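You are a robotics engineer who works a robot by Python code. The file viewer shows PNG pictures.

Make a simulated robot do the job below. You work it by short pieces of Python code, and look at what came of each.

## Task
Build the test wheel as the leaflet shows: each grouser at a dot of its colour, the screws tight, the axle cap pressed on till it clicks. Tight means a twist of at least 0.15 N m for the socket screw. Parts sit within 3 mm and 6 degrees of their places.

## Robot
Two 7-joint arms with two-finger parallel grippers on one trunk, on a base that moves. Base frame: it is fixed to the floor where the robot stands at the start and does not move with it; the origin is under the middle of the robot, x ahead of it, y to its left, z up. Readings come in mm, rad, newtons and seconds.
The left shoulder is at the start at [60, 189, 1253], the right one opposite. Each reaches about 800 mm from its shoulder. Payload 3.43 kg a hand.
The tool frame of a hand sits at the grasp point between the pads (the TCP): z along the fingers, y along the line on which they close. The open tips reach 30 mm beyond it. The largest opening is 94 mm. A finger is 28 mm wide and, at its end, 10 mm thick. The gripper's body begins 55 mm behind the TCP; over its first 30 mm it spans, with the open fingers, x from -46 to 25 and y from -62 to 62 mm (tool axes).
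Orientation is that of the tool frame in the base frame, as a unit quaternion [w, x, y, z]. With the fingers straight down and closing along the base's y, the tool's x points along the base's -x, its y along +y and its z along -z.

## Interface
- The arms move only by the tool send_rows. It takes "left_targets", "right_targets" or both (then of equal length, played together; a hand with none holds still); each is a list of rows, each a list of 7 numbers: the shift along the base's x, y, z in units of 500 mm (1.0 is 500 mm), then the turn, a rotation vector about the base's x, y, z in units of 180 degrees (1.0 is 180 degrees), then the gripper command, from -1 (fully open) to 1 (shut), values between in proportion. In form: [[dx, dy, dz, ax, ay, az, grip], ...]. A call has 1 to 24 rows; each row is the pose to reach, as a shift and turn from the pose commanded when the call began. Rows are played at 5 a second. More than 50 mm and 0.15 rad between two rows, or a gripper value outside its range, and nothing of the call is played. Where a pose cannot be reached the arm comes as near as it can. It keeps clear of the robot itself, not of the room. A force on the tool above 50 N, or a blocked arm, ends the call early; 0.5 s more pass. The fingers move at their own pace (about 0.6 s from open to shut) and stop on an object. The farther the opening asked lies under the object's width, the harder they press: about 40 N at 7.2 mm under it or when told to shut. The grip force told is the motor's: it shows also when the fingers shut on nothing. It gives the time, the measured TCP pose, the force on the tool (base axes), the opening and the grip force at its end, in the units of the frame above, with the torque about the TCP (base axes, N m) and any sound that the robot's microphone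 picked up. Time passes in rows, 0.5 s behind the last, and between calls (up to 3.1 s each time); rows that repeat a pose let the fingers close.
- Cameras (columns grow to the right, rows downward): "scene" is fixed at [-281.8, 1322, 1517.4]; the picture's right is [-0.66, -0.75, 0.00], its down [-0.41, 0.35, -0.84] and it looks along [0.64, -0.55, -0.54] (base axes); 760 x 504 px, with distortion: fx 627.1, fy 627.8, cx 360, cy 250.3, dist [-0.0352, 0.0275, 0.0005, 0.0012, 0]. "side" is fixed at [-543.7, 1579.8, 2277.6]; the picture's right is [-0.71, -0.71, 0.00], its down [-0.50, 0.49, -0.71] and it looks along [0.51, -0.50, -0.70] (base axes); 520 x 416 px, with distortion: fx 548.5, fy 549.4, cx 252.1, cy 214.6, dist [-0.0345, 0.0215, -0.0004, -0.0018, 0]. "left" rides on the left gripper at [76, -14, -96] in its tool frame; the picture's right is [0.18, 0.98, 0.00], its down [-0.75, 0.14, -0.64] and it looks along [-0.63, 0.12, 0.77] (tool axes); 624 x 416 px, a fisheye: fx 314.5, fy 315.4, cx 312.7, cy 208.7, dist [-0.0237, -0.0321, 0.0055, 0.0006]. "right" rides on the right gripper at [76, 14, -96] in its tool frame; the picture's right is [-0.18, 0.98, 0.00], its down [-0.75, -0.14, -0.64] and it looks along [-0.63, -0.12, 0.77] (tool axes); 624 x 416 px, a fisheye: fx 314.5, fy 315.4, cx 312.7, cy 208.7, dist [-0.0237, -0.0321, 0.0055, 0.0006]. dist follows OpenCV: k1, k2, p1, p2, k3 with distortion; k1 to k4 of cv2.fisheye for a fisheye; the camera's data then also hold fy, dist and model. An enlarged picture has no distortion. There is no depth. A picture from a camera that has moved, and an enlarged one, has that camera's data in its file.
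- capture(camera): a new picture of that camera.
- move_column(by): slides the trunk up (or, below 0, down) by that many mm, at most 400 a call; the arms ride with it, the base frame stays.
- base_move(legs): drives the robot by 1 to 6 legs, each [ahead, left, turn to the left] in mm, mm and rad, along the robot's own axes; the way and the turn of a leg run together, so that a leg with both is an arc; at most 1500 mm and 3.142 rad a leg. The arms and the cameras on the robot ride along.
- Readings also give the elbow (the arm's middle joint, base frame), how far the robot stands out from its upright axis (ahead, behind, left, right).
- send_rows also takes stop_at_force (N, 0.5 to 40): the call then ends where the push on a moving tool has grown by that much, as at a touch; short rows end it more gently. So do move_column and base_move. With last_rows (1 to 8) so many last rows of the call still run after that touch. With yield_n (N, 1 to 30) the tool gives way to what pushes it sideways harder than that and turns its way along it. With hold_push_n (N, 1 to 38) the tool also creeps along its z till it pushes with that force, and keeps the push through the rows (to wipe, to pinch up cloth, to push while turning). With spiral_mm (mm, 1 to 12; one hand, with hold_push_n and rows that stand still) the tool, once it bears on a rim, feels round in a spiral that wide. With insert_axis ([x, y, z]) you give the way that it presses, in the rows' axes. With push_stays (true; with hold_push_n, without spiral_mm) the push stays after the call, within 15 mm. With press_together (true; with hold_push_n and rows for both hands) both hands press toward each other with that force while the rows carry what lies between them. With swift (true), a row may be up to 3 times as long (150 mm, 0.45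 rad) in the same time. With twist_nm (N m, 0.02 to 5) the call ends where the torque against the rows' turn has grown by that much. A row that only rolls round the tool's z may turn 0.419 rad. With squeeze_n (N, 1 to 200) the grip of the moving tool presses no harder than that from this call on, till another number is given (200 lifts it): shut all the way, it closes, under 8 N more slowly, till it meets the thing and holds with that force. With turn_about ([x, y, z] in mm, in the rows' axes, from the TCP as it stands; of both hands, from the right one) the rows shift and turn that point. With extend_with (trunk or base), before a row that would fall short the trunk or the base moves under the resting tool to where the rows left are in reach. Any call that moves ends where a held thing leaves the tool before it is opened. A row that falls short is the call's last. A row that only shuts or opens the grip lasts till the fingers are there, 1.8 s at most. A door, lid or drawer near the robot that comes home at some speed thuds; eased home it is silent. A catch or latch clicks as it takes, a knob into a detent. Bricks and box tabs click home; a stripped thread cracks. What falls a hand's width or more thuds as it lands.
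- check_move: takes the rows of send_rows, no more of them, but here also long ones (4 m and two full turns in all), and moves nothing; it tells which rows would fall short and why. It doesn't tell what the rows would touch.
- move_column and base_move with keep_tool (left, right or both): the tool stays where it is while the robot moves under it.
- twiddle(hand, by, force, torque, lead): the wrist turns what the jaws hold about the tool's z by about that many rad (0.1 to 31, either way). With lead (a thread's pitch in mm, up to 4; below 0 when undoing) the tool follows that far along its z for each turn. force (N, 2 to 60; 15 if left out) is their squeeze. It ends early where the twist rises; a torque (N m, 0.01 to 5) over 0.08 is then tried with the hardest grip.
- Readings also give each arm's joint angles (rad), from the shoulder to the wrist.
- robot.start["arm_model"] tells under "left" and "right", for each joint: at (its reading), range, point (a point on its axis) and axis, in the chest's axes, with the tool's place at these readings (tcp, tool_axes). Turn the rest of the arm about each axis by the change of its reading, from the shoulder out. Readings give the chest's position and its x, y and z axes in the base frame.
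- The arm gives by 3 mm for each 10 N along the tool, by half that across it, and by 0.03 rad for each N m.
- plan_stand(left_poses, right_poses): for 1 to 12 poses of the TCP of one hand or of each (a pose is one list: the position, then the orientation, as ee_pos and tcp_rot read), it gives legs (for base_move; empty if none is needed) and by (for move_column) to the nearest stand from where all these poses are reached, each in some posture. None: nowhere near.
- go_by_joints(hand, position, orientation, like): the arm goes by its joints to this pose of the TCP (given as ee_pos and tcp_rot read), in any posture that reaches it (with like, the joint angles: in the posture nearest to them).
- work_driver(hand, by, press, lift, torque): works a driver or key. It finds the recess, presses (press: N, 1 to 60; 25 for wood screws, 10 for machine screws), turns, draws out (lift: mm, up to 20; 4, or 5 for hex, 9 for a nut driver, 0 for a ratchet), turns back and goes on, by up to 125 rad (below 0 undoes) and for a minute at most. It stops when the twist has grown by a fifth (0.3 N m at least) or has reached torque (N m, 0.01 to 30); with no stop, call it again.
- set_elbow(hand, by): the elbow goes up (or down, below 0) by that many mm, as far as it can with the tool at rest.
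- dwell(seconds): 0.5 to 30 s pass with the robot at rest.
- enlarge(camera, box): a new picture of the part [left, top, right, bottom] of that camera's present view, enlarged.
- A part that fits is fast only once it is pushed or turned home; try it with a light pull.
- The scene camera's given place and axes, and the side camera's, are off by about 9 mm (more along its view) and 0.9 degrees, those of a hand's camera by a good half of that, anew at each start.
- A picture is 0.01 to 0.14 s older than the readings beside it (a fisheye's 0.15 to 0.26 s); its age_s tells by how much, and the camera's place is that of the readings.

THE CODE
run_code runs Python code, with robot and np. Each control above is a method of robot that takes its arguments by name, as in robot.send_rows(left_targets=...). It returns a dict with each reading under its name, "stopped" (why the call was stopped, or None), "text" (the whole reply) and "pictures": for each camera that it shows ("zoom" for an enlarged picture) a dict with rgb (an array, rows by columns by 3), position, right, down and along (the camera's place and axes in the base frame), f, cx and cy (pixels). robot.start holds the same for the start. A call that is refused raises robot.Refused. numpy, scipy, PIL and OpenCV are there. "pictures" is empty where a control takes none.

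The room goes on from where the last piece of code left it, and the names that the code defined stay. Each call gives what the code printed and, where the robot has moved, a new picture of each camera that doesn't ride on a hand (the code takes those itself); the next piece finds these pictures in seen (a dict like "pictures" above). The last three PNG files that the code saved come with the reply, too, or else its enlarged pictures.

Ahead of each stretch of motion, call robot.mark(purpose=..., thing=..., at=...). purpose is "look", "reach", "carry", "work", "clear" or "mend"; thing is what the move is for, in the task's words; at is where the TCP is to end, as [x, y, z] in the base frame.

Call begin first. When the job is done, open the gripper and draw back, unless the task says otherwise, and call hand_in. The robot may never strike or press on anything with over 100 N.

Request:
begin()

```text
The code runs in /workdir/runs/start0.
time_s: 0.0
left_ee_pos: [173.6, 528.6, 1134.7]
left_tcp_rot: [0.0, 0.0, 1.0, 0.0]
left_wrist_force: [-0.2, 0.0, -0.2]
left_ft_torque: [0.01, 0.01, 0.02]
left_width: 93.9
left_grasp_force: 0.0
left_joint angles: [1.25, 0.319, 0.183, 1.943, 0.0, 0.696, -1.25]
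left_elbow: [110.9, 337.1, 1527.1]
right_ee_pos: [285.1, 10.5, 1142.1]
right_tcp_rot: [0.0, -0.001, 1.0, -0.002]
right_wrist_force: [-0.3, 0.5, -0.9]
right_ft_torque: [-0.03, 0.0, 0.03]
right_width: 94.1
right_grasp_force: 0.0
right_joint angles: [-0.721, 0.103, 0.293, 2.1, 0.0, 0.644, 0.721]
right_elbow: [141.1, -114.0, 1543.3]
trunk travel left (down, up): [-825.0, 165.0]
robot x, y, heading: [-3.1, -4.1, -0.001]
stands out: [341.0, 230.0, 591.0, 280.0]
chest position: [-0.1, 1.4, 1253.5]
chest axes: [[1.0, 0.0, -0.0004], [0.0, 1.0, -0.0015], [0.0004, 0.0015, 1.0]]
at 0 s; pictures: scene, side
```

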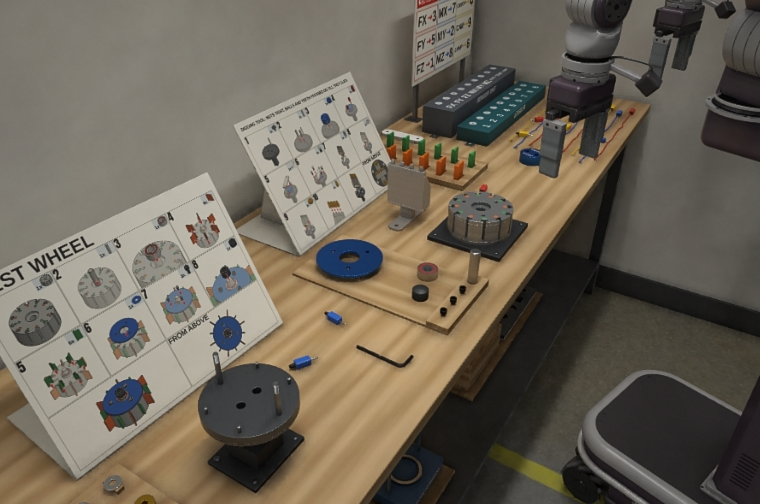

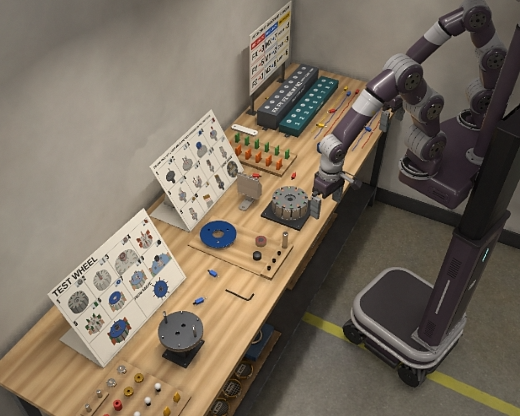

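```python
import numpy as np, cv2
from PIL import Image
print(robot.start.keys())
print(robot.start['arm_model'])
for k,v in robot.start['pictures'].items():
    print(k,{a:b for a,b in v.items() if a!='rgb'})
r=robot.enlarge(camera='scene',box=[0,170,290,480])
print(r['text'])
z=r['pictures']['zoom']; print({a:b for a,b in z.items() if a!='rgb'}, z['rgb'].shape)
r=robot.enlarge(camera='scene',box=[230,65,400,260])
r=robot.enlarge(camera='scene',box=[280,120,540,350])
```

```text
dict_keys(['stopped', 'text', 'time_s', 'left_ee_pos', 'left_tcp_rot', 'left_wrist_force', 'left_ft_torque', 'left_width', 'left_grasp_force', 'left_joint angles', 'left_elbow', 'right_ee_pos', 'right_tcp_rot', 'right_wrist_force', 'right_ft_torque', 'right_width', 'right_grasp_force', 'right_joint angles', 'right_elbow', 'trunk travel left (down, up)', 'robot x, y, heading', 'stands out', 'chest position', 'chest axes', 'pictures', 'arm_model'])
{'left': {'at': [1.24948, 0.3187, 0.18291, 1.9429, -0.00035, 0.69674, -1.24913], 'range': [[-2.25147, 2.25147], [-0.31416, 2.70526], [-0.45379, 1.65806], [0.03491, 2.56563], [-2.86234, 2.86234], [-2.00713, 0.95993], [-3.00197, 3.00197]], 'point': [[59.5, 187.2, -99.3], [59.5, 187.0, 0.7], [75.2, 234.0, 151.5], [108.8, 335.1, 274.2], [134.8, 413.1, 230.3], [172.2, 525.3, 89.4], [172.2, 525.5, 19.4]], 'axis': [[-0.0004, -0.0015, 1.0], [-0.9488, 0.3159, 0.0001], [-0.9488, 0.3159, 0.0001], [-0.9488, 0.3159, 0.0001], [-0.2031, -0.6103, 0.7657], [-0.9487, 0.3161, 0.0003], [-0.0003, -0.0018, 1.0]], 'slides': [False, False, False, False, False, False, False], 'tcp': [172.2, 525.7, -115.6], 'tool_axes': [[-1.0, 0.0, -0.0003], [0.0, 1.0, 0.0018], [0.0003, 0.0018, -1.0]]}, 'right': {'at': [-0.7203, 0.10297, 0.29374, 2.09998, 0.00017, 0.64472, 0.72012], 'range': [[-2.25147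, 2.25147], [-0.31416, 2.70526], [-0.45379, 1.65806], [0.03491, 2.56563], [-2.86234, 2.86234], [-2.00713, 0.95993], [-3.00197, 3.00197]], 'point': [[59.5, -190.5, -99.9], [59.5, -190.7, 0.1], [71.7, -180.1, 158.1], [141.8, -118.8, 291.2], [201.8, -66.1, 243.0], [284.9, 7.1, 96.2], [285.0, 7.2, 26.2]], 'axis': [[0.0004, 0.0015, -1.0], [-0.6596, 0.7517, 0.0008], [-0.6596, 0.7517, 0.0008], [-0.6596, 0.7517, 0.0008], [0.4522, 0.3977, -0.7983], [-0.6594, 0.7518, 0.001], [0.0005, 0.0017, -1.0]], 'slides': [False, False, False, False, False, False, False], 'tcp': [285.0, 7.4, -108.8], 'tool_axes': [[-1.0, 0.0001, -0.0005], [0.0001, 1.0, 0.0017], [0.0005, 0.0017, -1.0]]}}
scene {'position': array([-281.8, 1322. , 1517.4]), 'right': array([-0.6569, -0.7539,  0.    ]), 'down': array([-0.4059,  0.3536, -0.8427]), 'along': array([ 0.6354, -0.5536, -0.5383]), 'f': 627.1, 'cx': 360.0, 'cy': 250.3, 'fy': 627.8, 'dist': array([-0.0352,  0.0275,  0.0005,  0.0012,  0.    ]), 'model': 'radial', 'age_s': 0.096}
right {'position': array([ 208.6,   25.3, 1240.5]), 'right': array([0.1838, 0.983 , 0.001 ]), 'down': array([ 0.7531, -0.1415,  0.6425]), 'along': array([ 0.6316, -0.1172, -0.7663]), 'f': 314.5, 'cx': 312.7, 'cy': 208.7, 'fy': 315.4, 'dist': array([-0.0237, -0.0321,  0.0055,  0.0006]), 'model': 'fisheye', 'age_s': 0.193}
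left {'position': array([  96.7,  515. , 1231.3]), 'right': array([-0.1839,  0.9829, -0.001 ]), 'down': array([0.753 , 0.1415, 0.6426]), 'along': array([ 0.6318,  0.1174, -0.7662]), 'f': 314.5, 'cx': 312.7, 'cy': 208.7, 'fy': 315.4, 'dist': array([-0.0237, -0.0321,  0.0055,  0.0006]), 'model': 'fisheye', 'age_s': 0.208}
side {'position': array([-543.7, 1579.8, 2277.6]), 'right': array([-0.7063, -0.7079,  0.    ]), 'down': array([-0.4951,  0.494 , -0.7148]), 'along': array([ 0.506 , -0.5048, -0.6994]), 'f': 548.5, 'cx': 252.1, 'cy': 214.6, 'fy': 549.4, 'dist': array([-0.0345,  0.0215, -0.0004, -0.0018,  0.    ]), 'model': 'radial', 'age_s': 0.062}
1.61 times; it has an f, cx and cy of its own
{'position': array([-281.8, 1322. , 1517.4]), 'right': array([-0.6569, -0.7539,  0.    ]), 'down': array([-0.4059,  0.3536, -0.8427]), 'along': array([ 0.6354, -0.5536, -0.5383]), 'f': 1010.4, 'cx': 657.3, 'cy': 130.7, 'age_s': 0.096} (505, 760, 3)
at 0 s; pictures: 002_zoom.png, 003_zoom.png, 004_zoom.png
```

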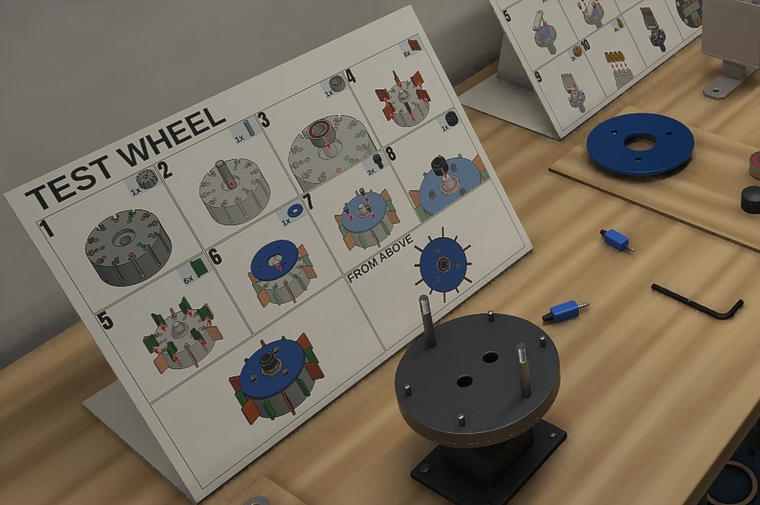

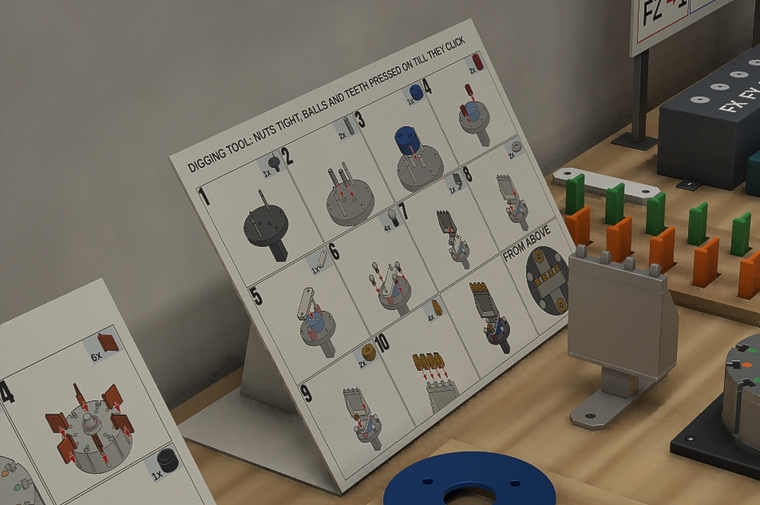

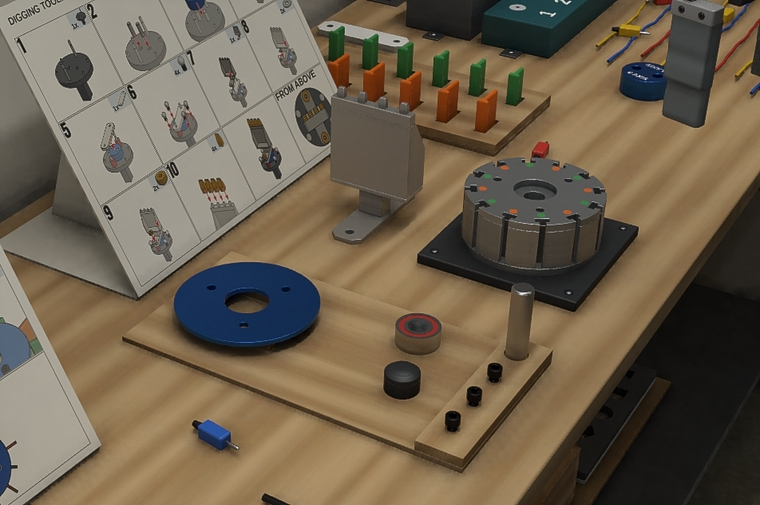

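```python
r=robot.enlarge(camera='scene',box=[0,255,135,350])
r=robot.enlarge(camera='scene',box=[120,200,255,300])
r=robot.enlarge(camera='scene',box=[150,255,285,360])
```

```text
at 0 s; pictures: 005_zoom.png, 006_zoom.png, 007_zoom.png
```

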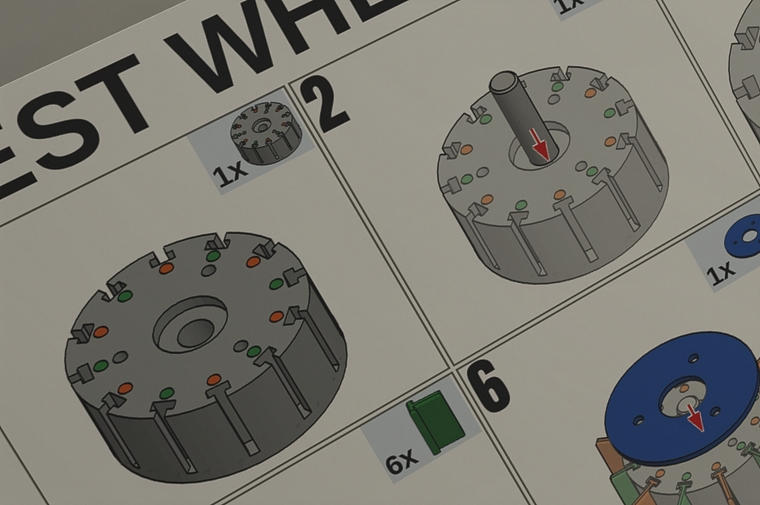

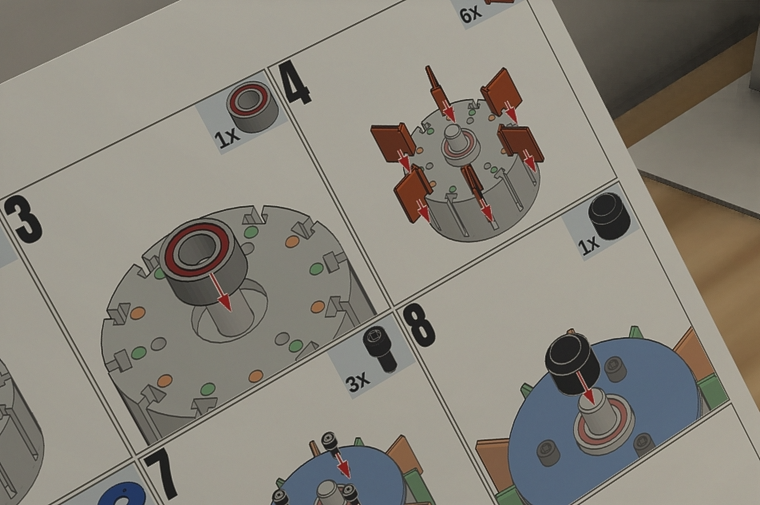

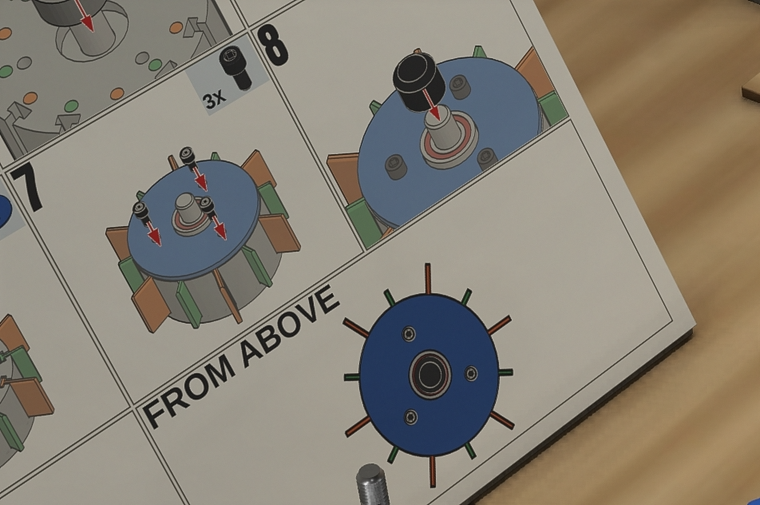

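```python
r=robot.enlarge(camera='scene',box=[20,300,170,440])
Image.fromarray(r['pictures']['zoom']['rgb']).save('a.png')
for c in ['left','right']:
    r=robot.capture(camera=c)
    Image.fromarray(r['pictures'][c]['rgb']).save(c+'.png')
```

```text
at 0 s; pictures: a.png, left.png, right.png
```

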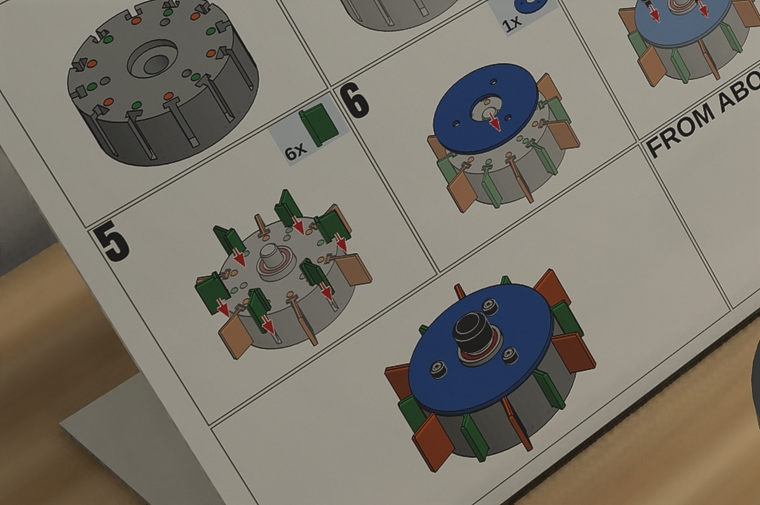

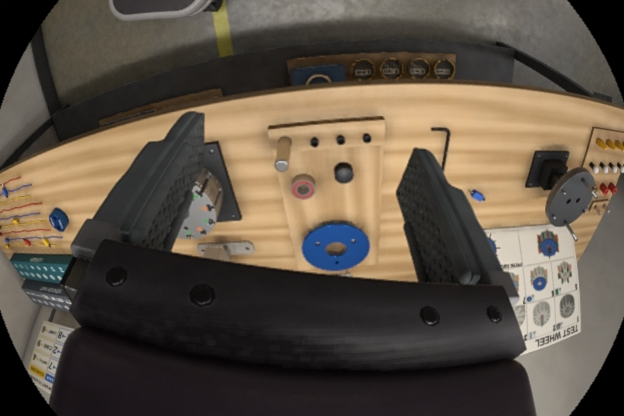

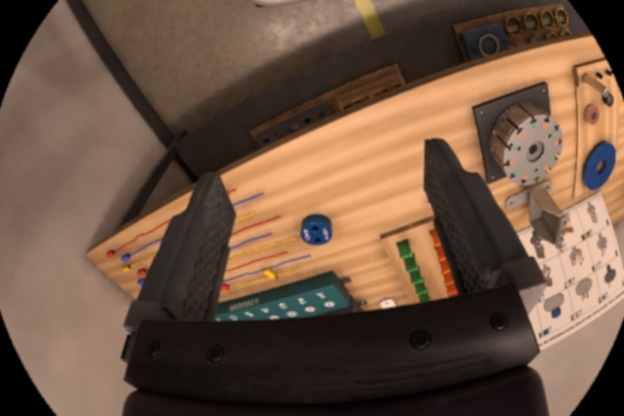

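```python
Z={}
def zoom(cam,box,name,scale=None):
    r=robot.enlarge(camera=cam,box=box)
    z=r['pictures']['zoom']; Z[name]=z
    Image.fromarray(z['rgb']).save(name+'.png')
    return z
zoom('scene',[420,175,540,265],'s_hub')
zoom('scene',[375,115,495,200],'s_rack')
zoom('scene',[395,240,505,340],'s_small')
```

```text
at 0 s; pictures: s_hub.png, s_rack.png, s_small.png
```

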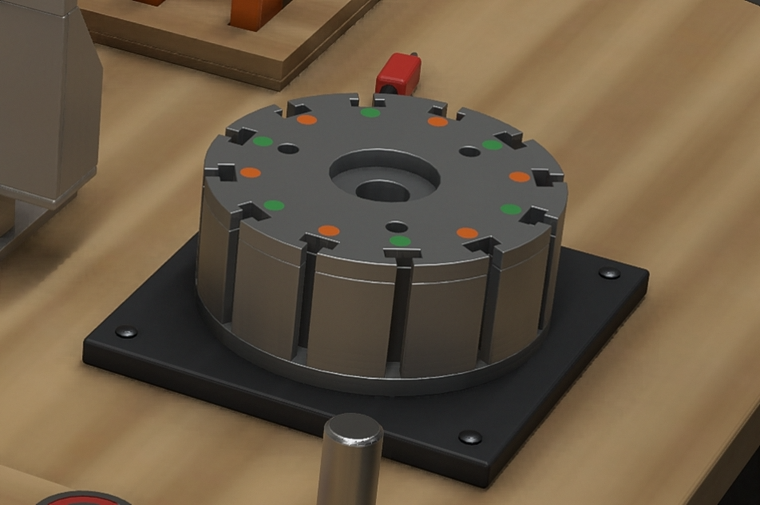

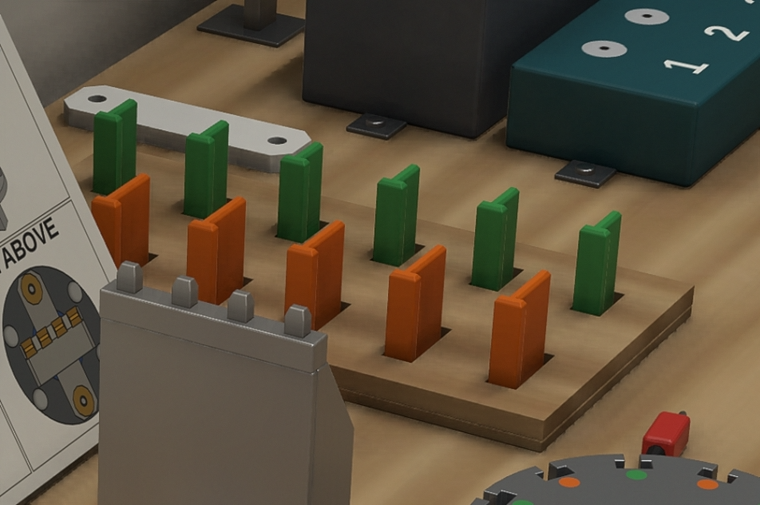

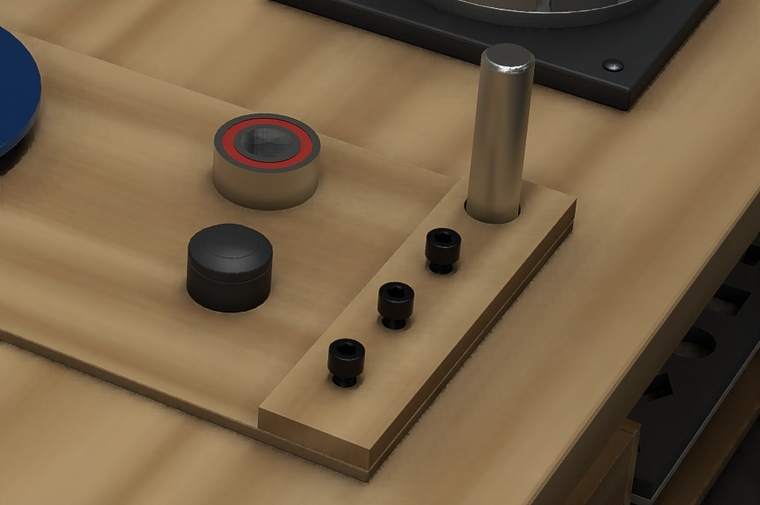

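```python
zoom('left',[260,105,400,215],'l_small')
zoom('right',[470,80,580,195],'r_hub')
zoom('left',[280,195,390,285],'l_disc')
for k in ['l_small','r_hub','l_disc']:
    print(k,{a:b for a,b in Z[k].items() if a!='rgb'},Z[k]['rgb'].shape)
```

```text
l_small {'position': array([  96.7,  515. , 1231.3]), 'right': array([-0.1839,  0.9829, -0.001 ]), 'down': array([0.753 , 0.1415, 0.6426]), 'along': array([ 0.6318,  0.1174, -0.7662]), 'f': 1315.1, 'cx': 231.9, 'cy': 530.4, 'age_s': 0.208} (624, 624, 3)
r_hub {'position': array([ 208.6,   25.3, 1240.5]), 'right': array([0.1838, 0.983 , 0.001 ]), 'down': array([ 0.7531, -0.1415,  0.6425]), 'along': array([ 0.6316, -0.1172, -0.7663]), 'f': 757.8, 'cx': -418.6, 'cy': 580.1, 'age_s': 0.193} (624, 624, 3)
l_disc {'position': array([  96.7,  515. , 1231.3]), 'right': array([-0.1839,  0.9829, -0.001 ]), 'down': array([0.753 , 0.1415, 0.6426]), 'along': array([ 0.6318,  0.1174, -0.7662]), 'f': 1715.8, 'cx': 183.1, 'cy': 132.8, 'age_s': 0.208} (624, 624, 3)
at 0 s; pictures: l_small.png, r_hub.png, l_disc.png
```

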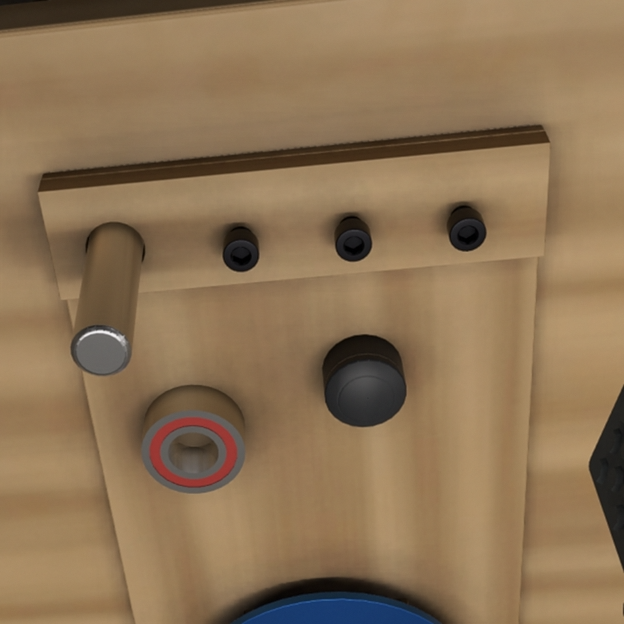

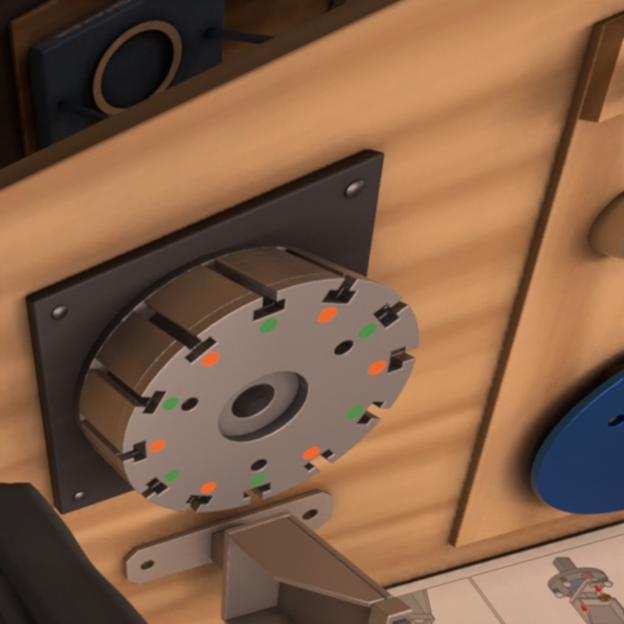

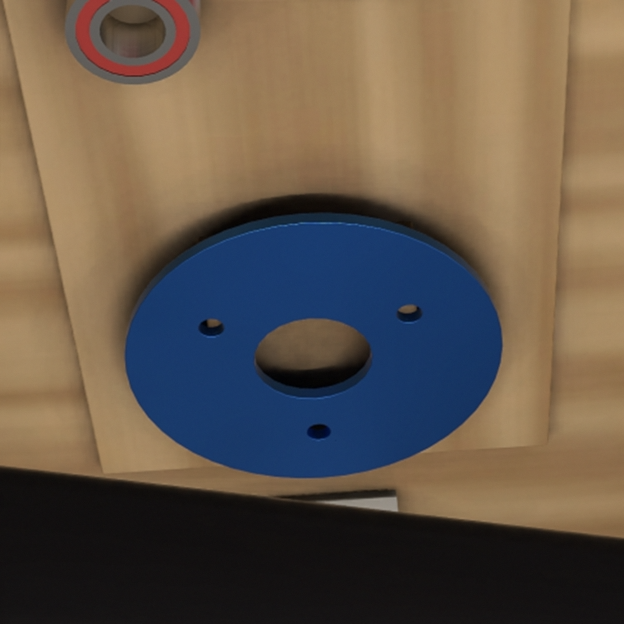

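```python
zoom('scene',[295,220,405,300],'s_disc')
zoom('scene',[335,320,435,390],'s_key')
zoom('right',[370,200,480,310],'r_rack')
```

```text
at 0 s; pictures: s_disc.png, s_key.png, r_rack.png
```

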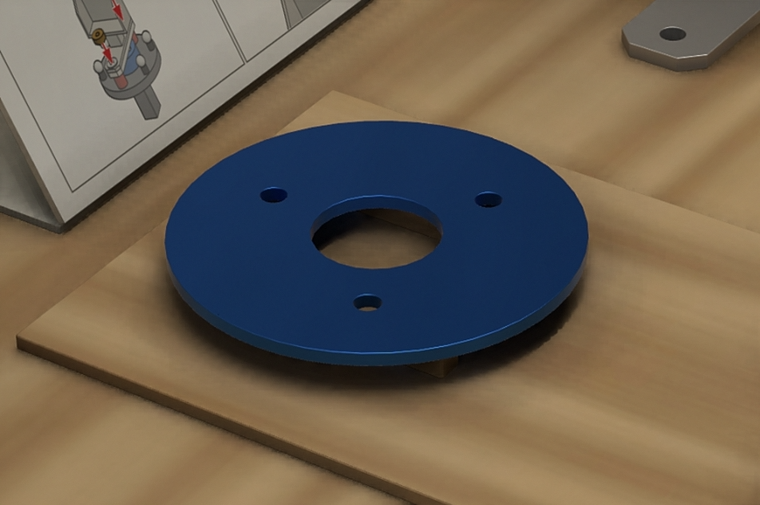

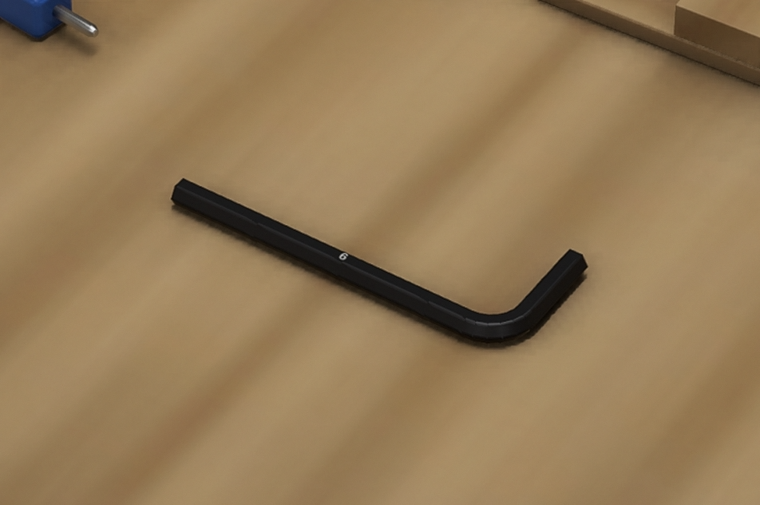

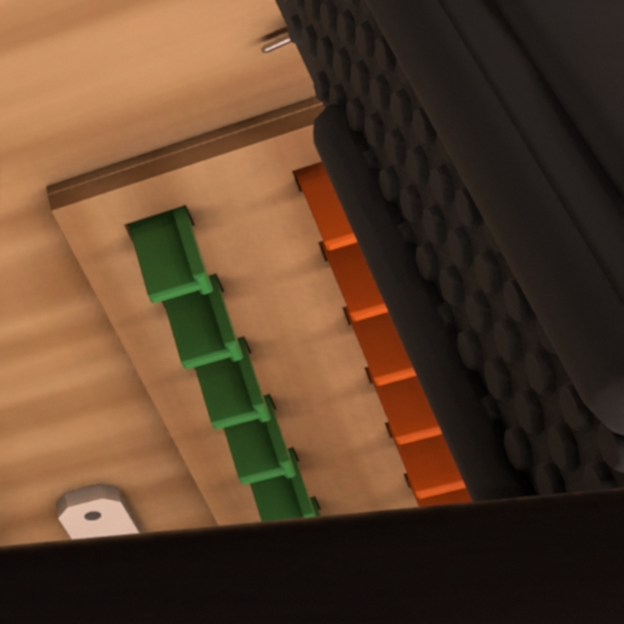

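```python
from scipy.spatial.transform import Rotation as Rot
from scipy.optimize import least_squares
np.set_printoptions(precision=2,suppress=True,linewidth=160)
def Rcam(z): 
    R=np.array([z['right'],z['down'],z['along']],float).T
    u,s,vt=np.linalg.svd(R); return u@vt
def ray(z,uv):
    d=np.array([(uv[0]-z['cx'])/z['f'],(uv[1]-z['cy'])/z.get('fy',z['f']),1.0])
    d=Rcam(z)@d
    return np.array(z['position'],float),d/np.linalg.norm(d)
def tri(obs):
    A=np.zeros((3,3));b=np.zeros(3);rs=[]
    for z,uv in obs:
        o,d=ray(z,uv);M=np.eye(3)-np.outer(d,d);A+=M;b+=M@o;rs.append((o,M))
    p=np.linalg.solve(A,b)
    return p,[np.linalg.norm(M@(p-o)) for o,M in rs]
def onz(z,uv,h):
    o,d=ray(z,uv);return o+d*(h-o[2])/d[2]
def proj(z,p):
    q=Rcam(z).T@(np.array(p,float)-z['position']);return np.array([z['cx']+z['f']*q[0]/q[2],z['cy']+z['f']*q[1]/q[2]])
sd=[(307,120),(370,113),(437,122),(492,145),(519,177),(511,209),(467,233),(400,241),(329,231),(274,205),(250,172),(262,141)]
rd=[(268,326),(327,315),(367,330),(376,368),(355,413),(311,453),(259,480),(208,488),(171,476),(157,446),(170,403),(210,358)]
c_s=np.mean(sd,0);c_r=np.mean(rd,0)
p,e=tri([(Z['s_hub'],c_s),(Z['r_hub'],c_r)]);print(p,e)
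for uv in sd: print(onz(Z['s_hub'],uv,p[2]))
print()
for uv in rd: print(onz(Z['r_hub'],uv,p[2]))
for n,a,b in [('axle',(508,58),(101,350)),('bearing',(267,142),(193,452)),('cap',(230,243),(365,392)),('s1',(443,237),(240,254)),('s2',(396,291),(353,243)),('s3',(346,348),(467,233)),('corner',(370,446),(550,143)),('c2',(577,197),(39,191))]:
    print(n,*tri([(Z['s_small'],a),(Z['l_small'],b)]))
for n,a,b in [('h1',(274,194),(319,431)),('h2',(488,199),(211,327)),('h3',(367,302),(409,313))]:
    print(n,*tri([(Z['s_disc'],a),(Z['l_disc'],b)]))
```

```text
[450.62 342.71 873.18] [np.float64(7.003506698271104), np.float64(7.003506698271105)]
[490.11 335.88 873.18]
[477.66 312.55 873.18]
[455.39 298.6  873.18]
[429.08 297.61 873.18]
[405.94 310.56 873.18]
[392.18 333.04 873.18]
[391.44 360.11 873.18]
[403.94 383.62 873.18]
[426.17 397.67 873.18]
[452.88 397.99 873.18]
[476.23 385.15 873.18]
[490.04 362.55 873.18]

[412.95 332.69 873.18]
[412.29 358.98 873.18]
[424.2  381.79 873.18]
[447.08 395.73 873.18]
[473.16 396.86 873.18]
[495.65 384.12 873.18]
[509.5  362.43 873.18]
[509.97 335.65 873.18]
[497.37 312.25 873.18]
[475.14 298.7  873.18]
[448.65 297.8  873.18]
[425.57 310.14 873.18]
axle [317.03 515.11 887.5 ] [np.float64(0.22868697558903467), np.float64(0.22868697558909434)]
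bearing [395.52 555.36 827.1 ] [np.float64(0.9817814763002011), np.float64(0.9817814763003505)]
cap [357.88 613.6  826.56] [np.float64(1.742677299516734), np.float64(1.7426772995165756)]
s1 [306.11 556.55 831.95] [np.float64(0.079968998141312), np.float64(0.07996899814129624)]
s2 [295.96 593.29 830.78] [np.float64(0.32551944316767883), np.float64(0.325519443167728)]
s3 [286.1  630.26 829.45] [np.float64(0.4421860295262158), np.float64(0.4421860295263409)]
corner [255.24 651.08 816.15] [np.float64(0.2175350475269553), np.float64(0.21753504752694416)]
c2 [299.59 486.98 822.03] [np.float64(0.9952203746075282), np.float64(0.9952203746075029)]
h1 [567.5  652.93 823.31] [np.float64(2.9833747790433707), np.float64(2.9833747790434093)]
h2 [519.19 603.23 824.41] [np.float64(2.4769961792064925), np.float64(2.4769961792065525)]
h3 [501.9  668.97 822.41] [np.float64(2.4523971172008667), np.float64(2.452397117200893)]
at 0 s; pictures: none, as the robot has not moved
```

```python
zoom('left',[130,100,240,210],'l_f1')
zoom('left',[380,135,490,245],'l_f2')
zoom('scene',[510,70,650,190],'s_lhand')
```

```text
at 0 s; pictures: l_f1.png, l_f2.png, s_lhand.png
```

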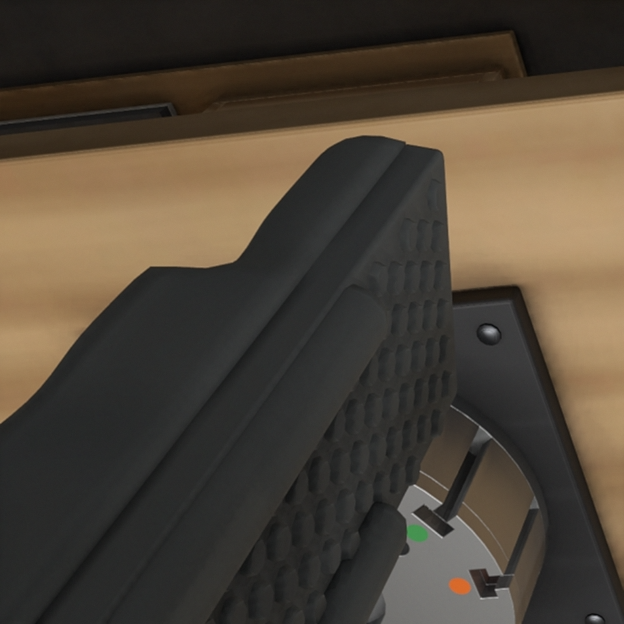

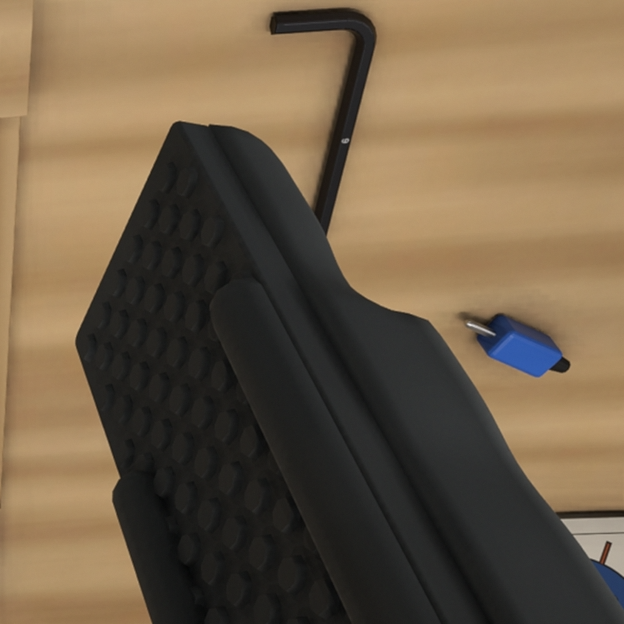

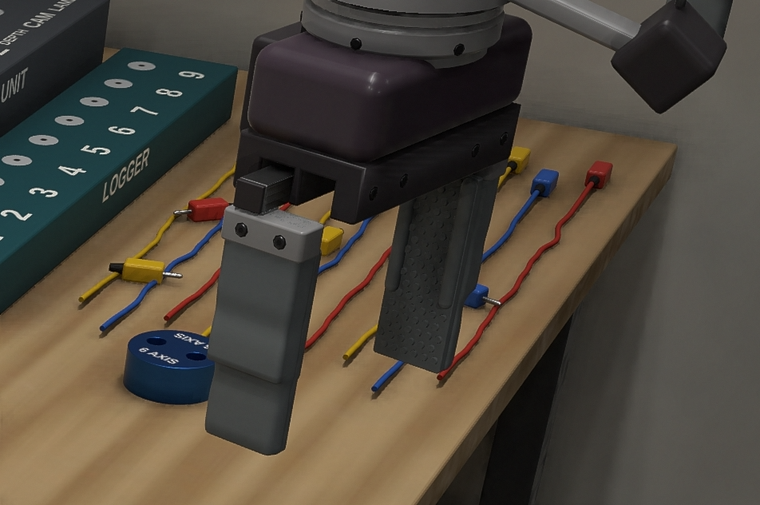

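```python
def q2R(q): return Rot.from_quat([q[1],q[2],q[3],q[0]]).as_matrix()
def R2q(R):
    q=Rot.from_matrix(R).as_quat(); return [q[3],q[0],q[1],q[2]]
S=robot.start
r=robot.capture(camera='left'); print(r.keys()); print(r['text'])
tp=np.array(S['left_ee_pos']);tR=q2R(S['left_tcp_rot'])
for n,pts in [('l_f1',[(14,-47,30),(-14,-47,30),(14,-57,30)]),('l_f2',[(14,47,30),(-14,47,30),(14,57,30)]),('s_lhand',[(14,-47,30),(-14,-47,30),(14,57,30),(-14,57,30)])]:
    for p in pts: print(n,p,proj(Z[n],tp+tR@np.array(p)))
print(tR.T@(Z['l_f1']['position']-tp)); print(tR.T@Rcam(Z['l_f1']))
tp=np.array(S['right_ee_pos']);tR=q2R(S['right_tcp_rot'])
print(tR.T@(Z['r_hub']['position']-tp)); print(tR.T@Rcam(Z['r_hub']))
zoom('right',[150,160,260,270],'r_f1')
zoom('right',[400,125,510,235],'r_f2')
zoom('side',[255,170,335,235],'d_hub')
for n,pts in [('r_f1',[(14,-47,30),(-14,-47,30),(14,-57,30)]),('r_f2',[(14,47,30),(-14,47,30),(14,57,30)])]:
    for p in pts: print(n,p,proj(Z[n],tp+tR@np.array(p)))
```

```text
dict_keys(['stopped', 'text', 'taken', 'pictures'])
taken
l_f1 (14, -47, 30) [494.59 199.85]
l_f1 (-14, -47, 30) [501.18 431.11]
l_f1 (14, -57, 30) [391.61 182.14]
l_f2 (14, 47, 30) [165.26 160.94]
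l_f2 (-14, 47, 30) [ 68.02 373.66]
l_f2 (14, 57, 30) [257.62 176.83]
s_lhand (14, -47, 30) [386.63 408.9 ]
s_lhand (-14, -47, 30) [321.15 385.05]
s_lhand (14, 57, 30) [220.3  492.49]
s_lhand (-14, 57, 30) [153.94 465.55]
[ 76.9 -13.6 -96.6]
[[ 0.18 -0.75 -0.63]
 [ 0.98  0.14  0.12]
 [ 0.   -0.64  0.77]]
[ 76.47  14.56 -98.46]
[[-0.19 -0.75 -0.63]
 [ 0.98 -0.15 -0.12]
 [-0.   -0.64  0.77]]
r_f1 (14, -47, 30) [365.35   2.91]
r_f1 (-14, -47, 30) [469.05 227.21]
r_f1 (14, -57, 30) [268.47  20.02]
r_f2 (14, 47, 30) [42.62 68.98]
r_f2 (-14, 47, 30) [ 38.82 294.98]
r_f2 (14, 57, 30) [142.36  51.36]
at 0 s; pictures: r_f1.png, r_f2.png, d_hub.png
```

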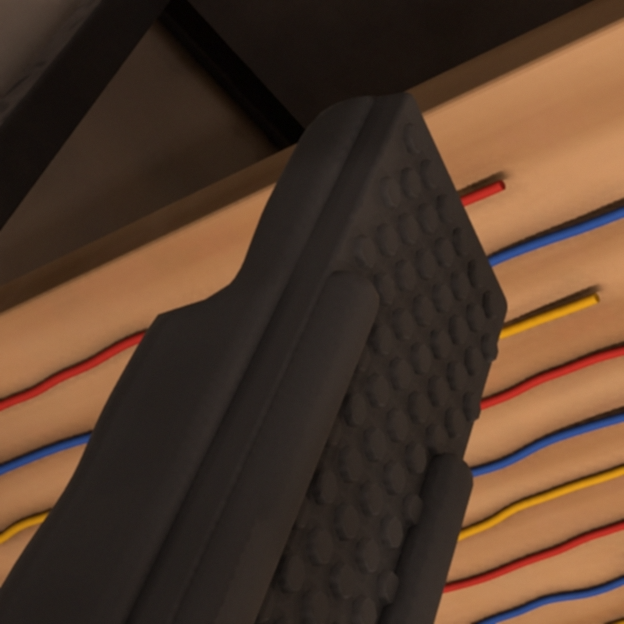

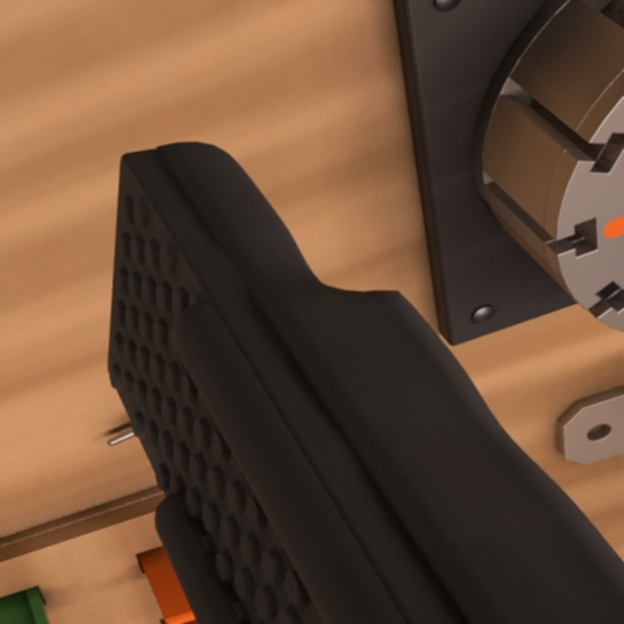

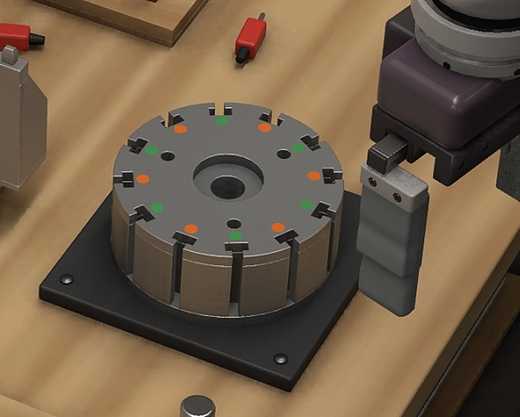

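```python
zoom('left',[160,135,270,265],'l_hub')
zoom('right',[545,45,624,135],'r_small')
zoom('right',[560,125,624,200],'r_disc')
```

```text
at 0 s; pictures: l_hub.png, r_small.png, r_disc.png
```

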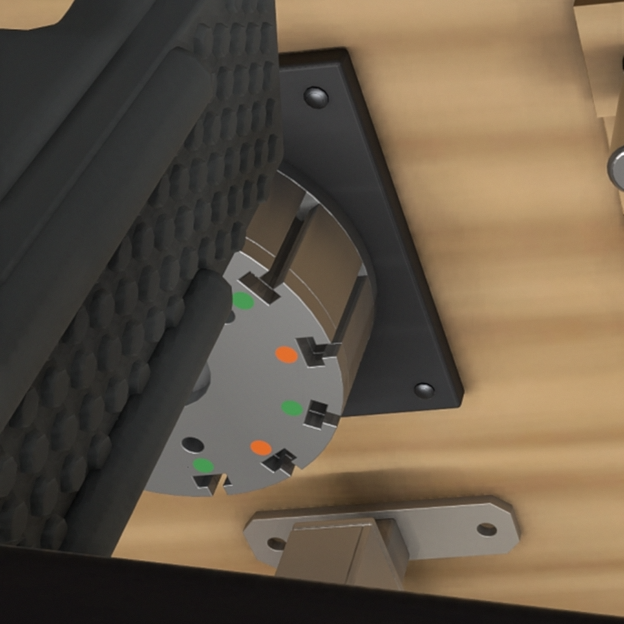

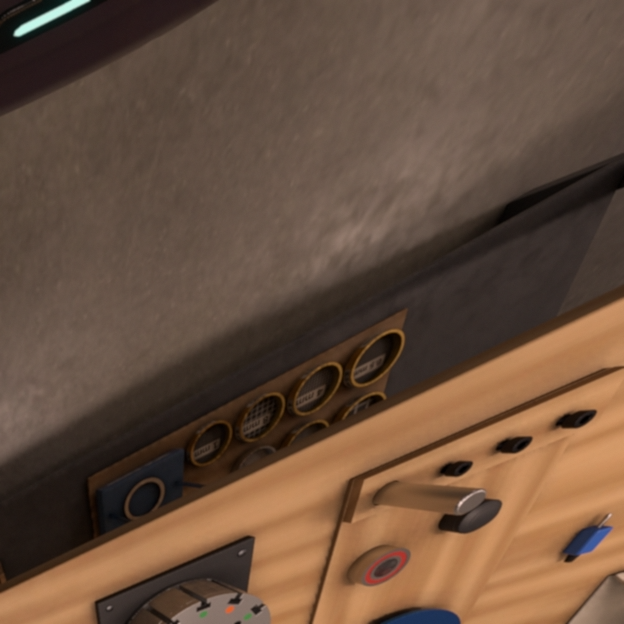

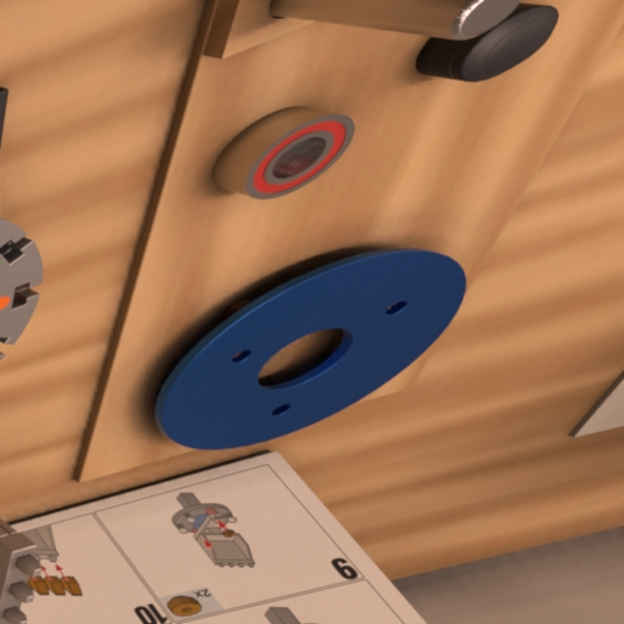

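```python
zoom('side',[225,215,305,285],'d_small')
zoom('side',[222,120,302,185],'d_rack')
zoom('side',[182,205,262,270],'d_disc')
```

```text
at 0 s; pictures: d_small.png, d_rack.png, d_disc.png
```

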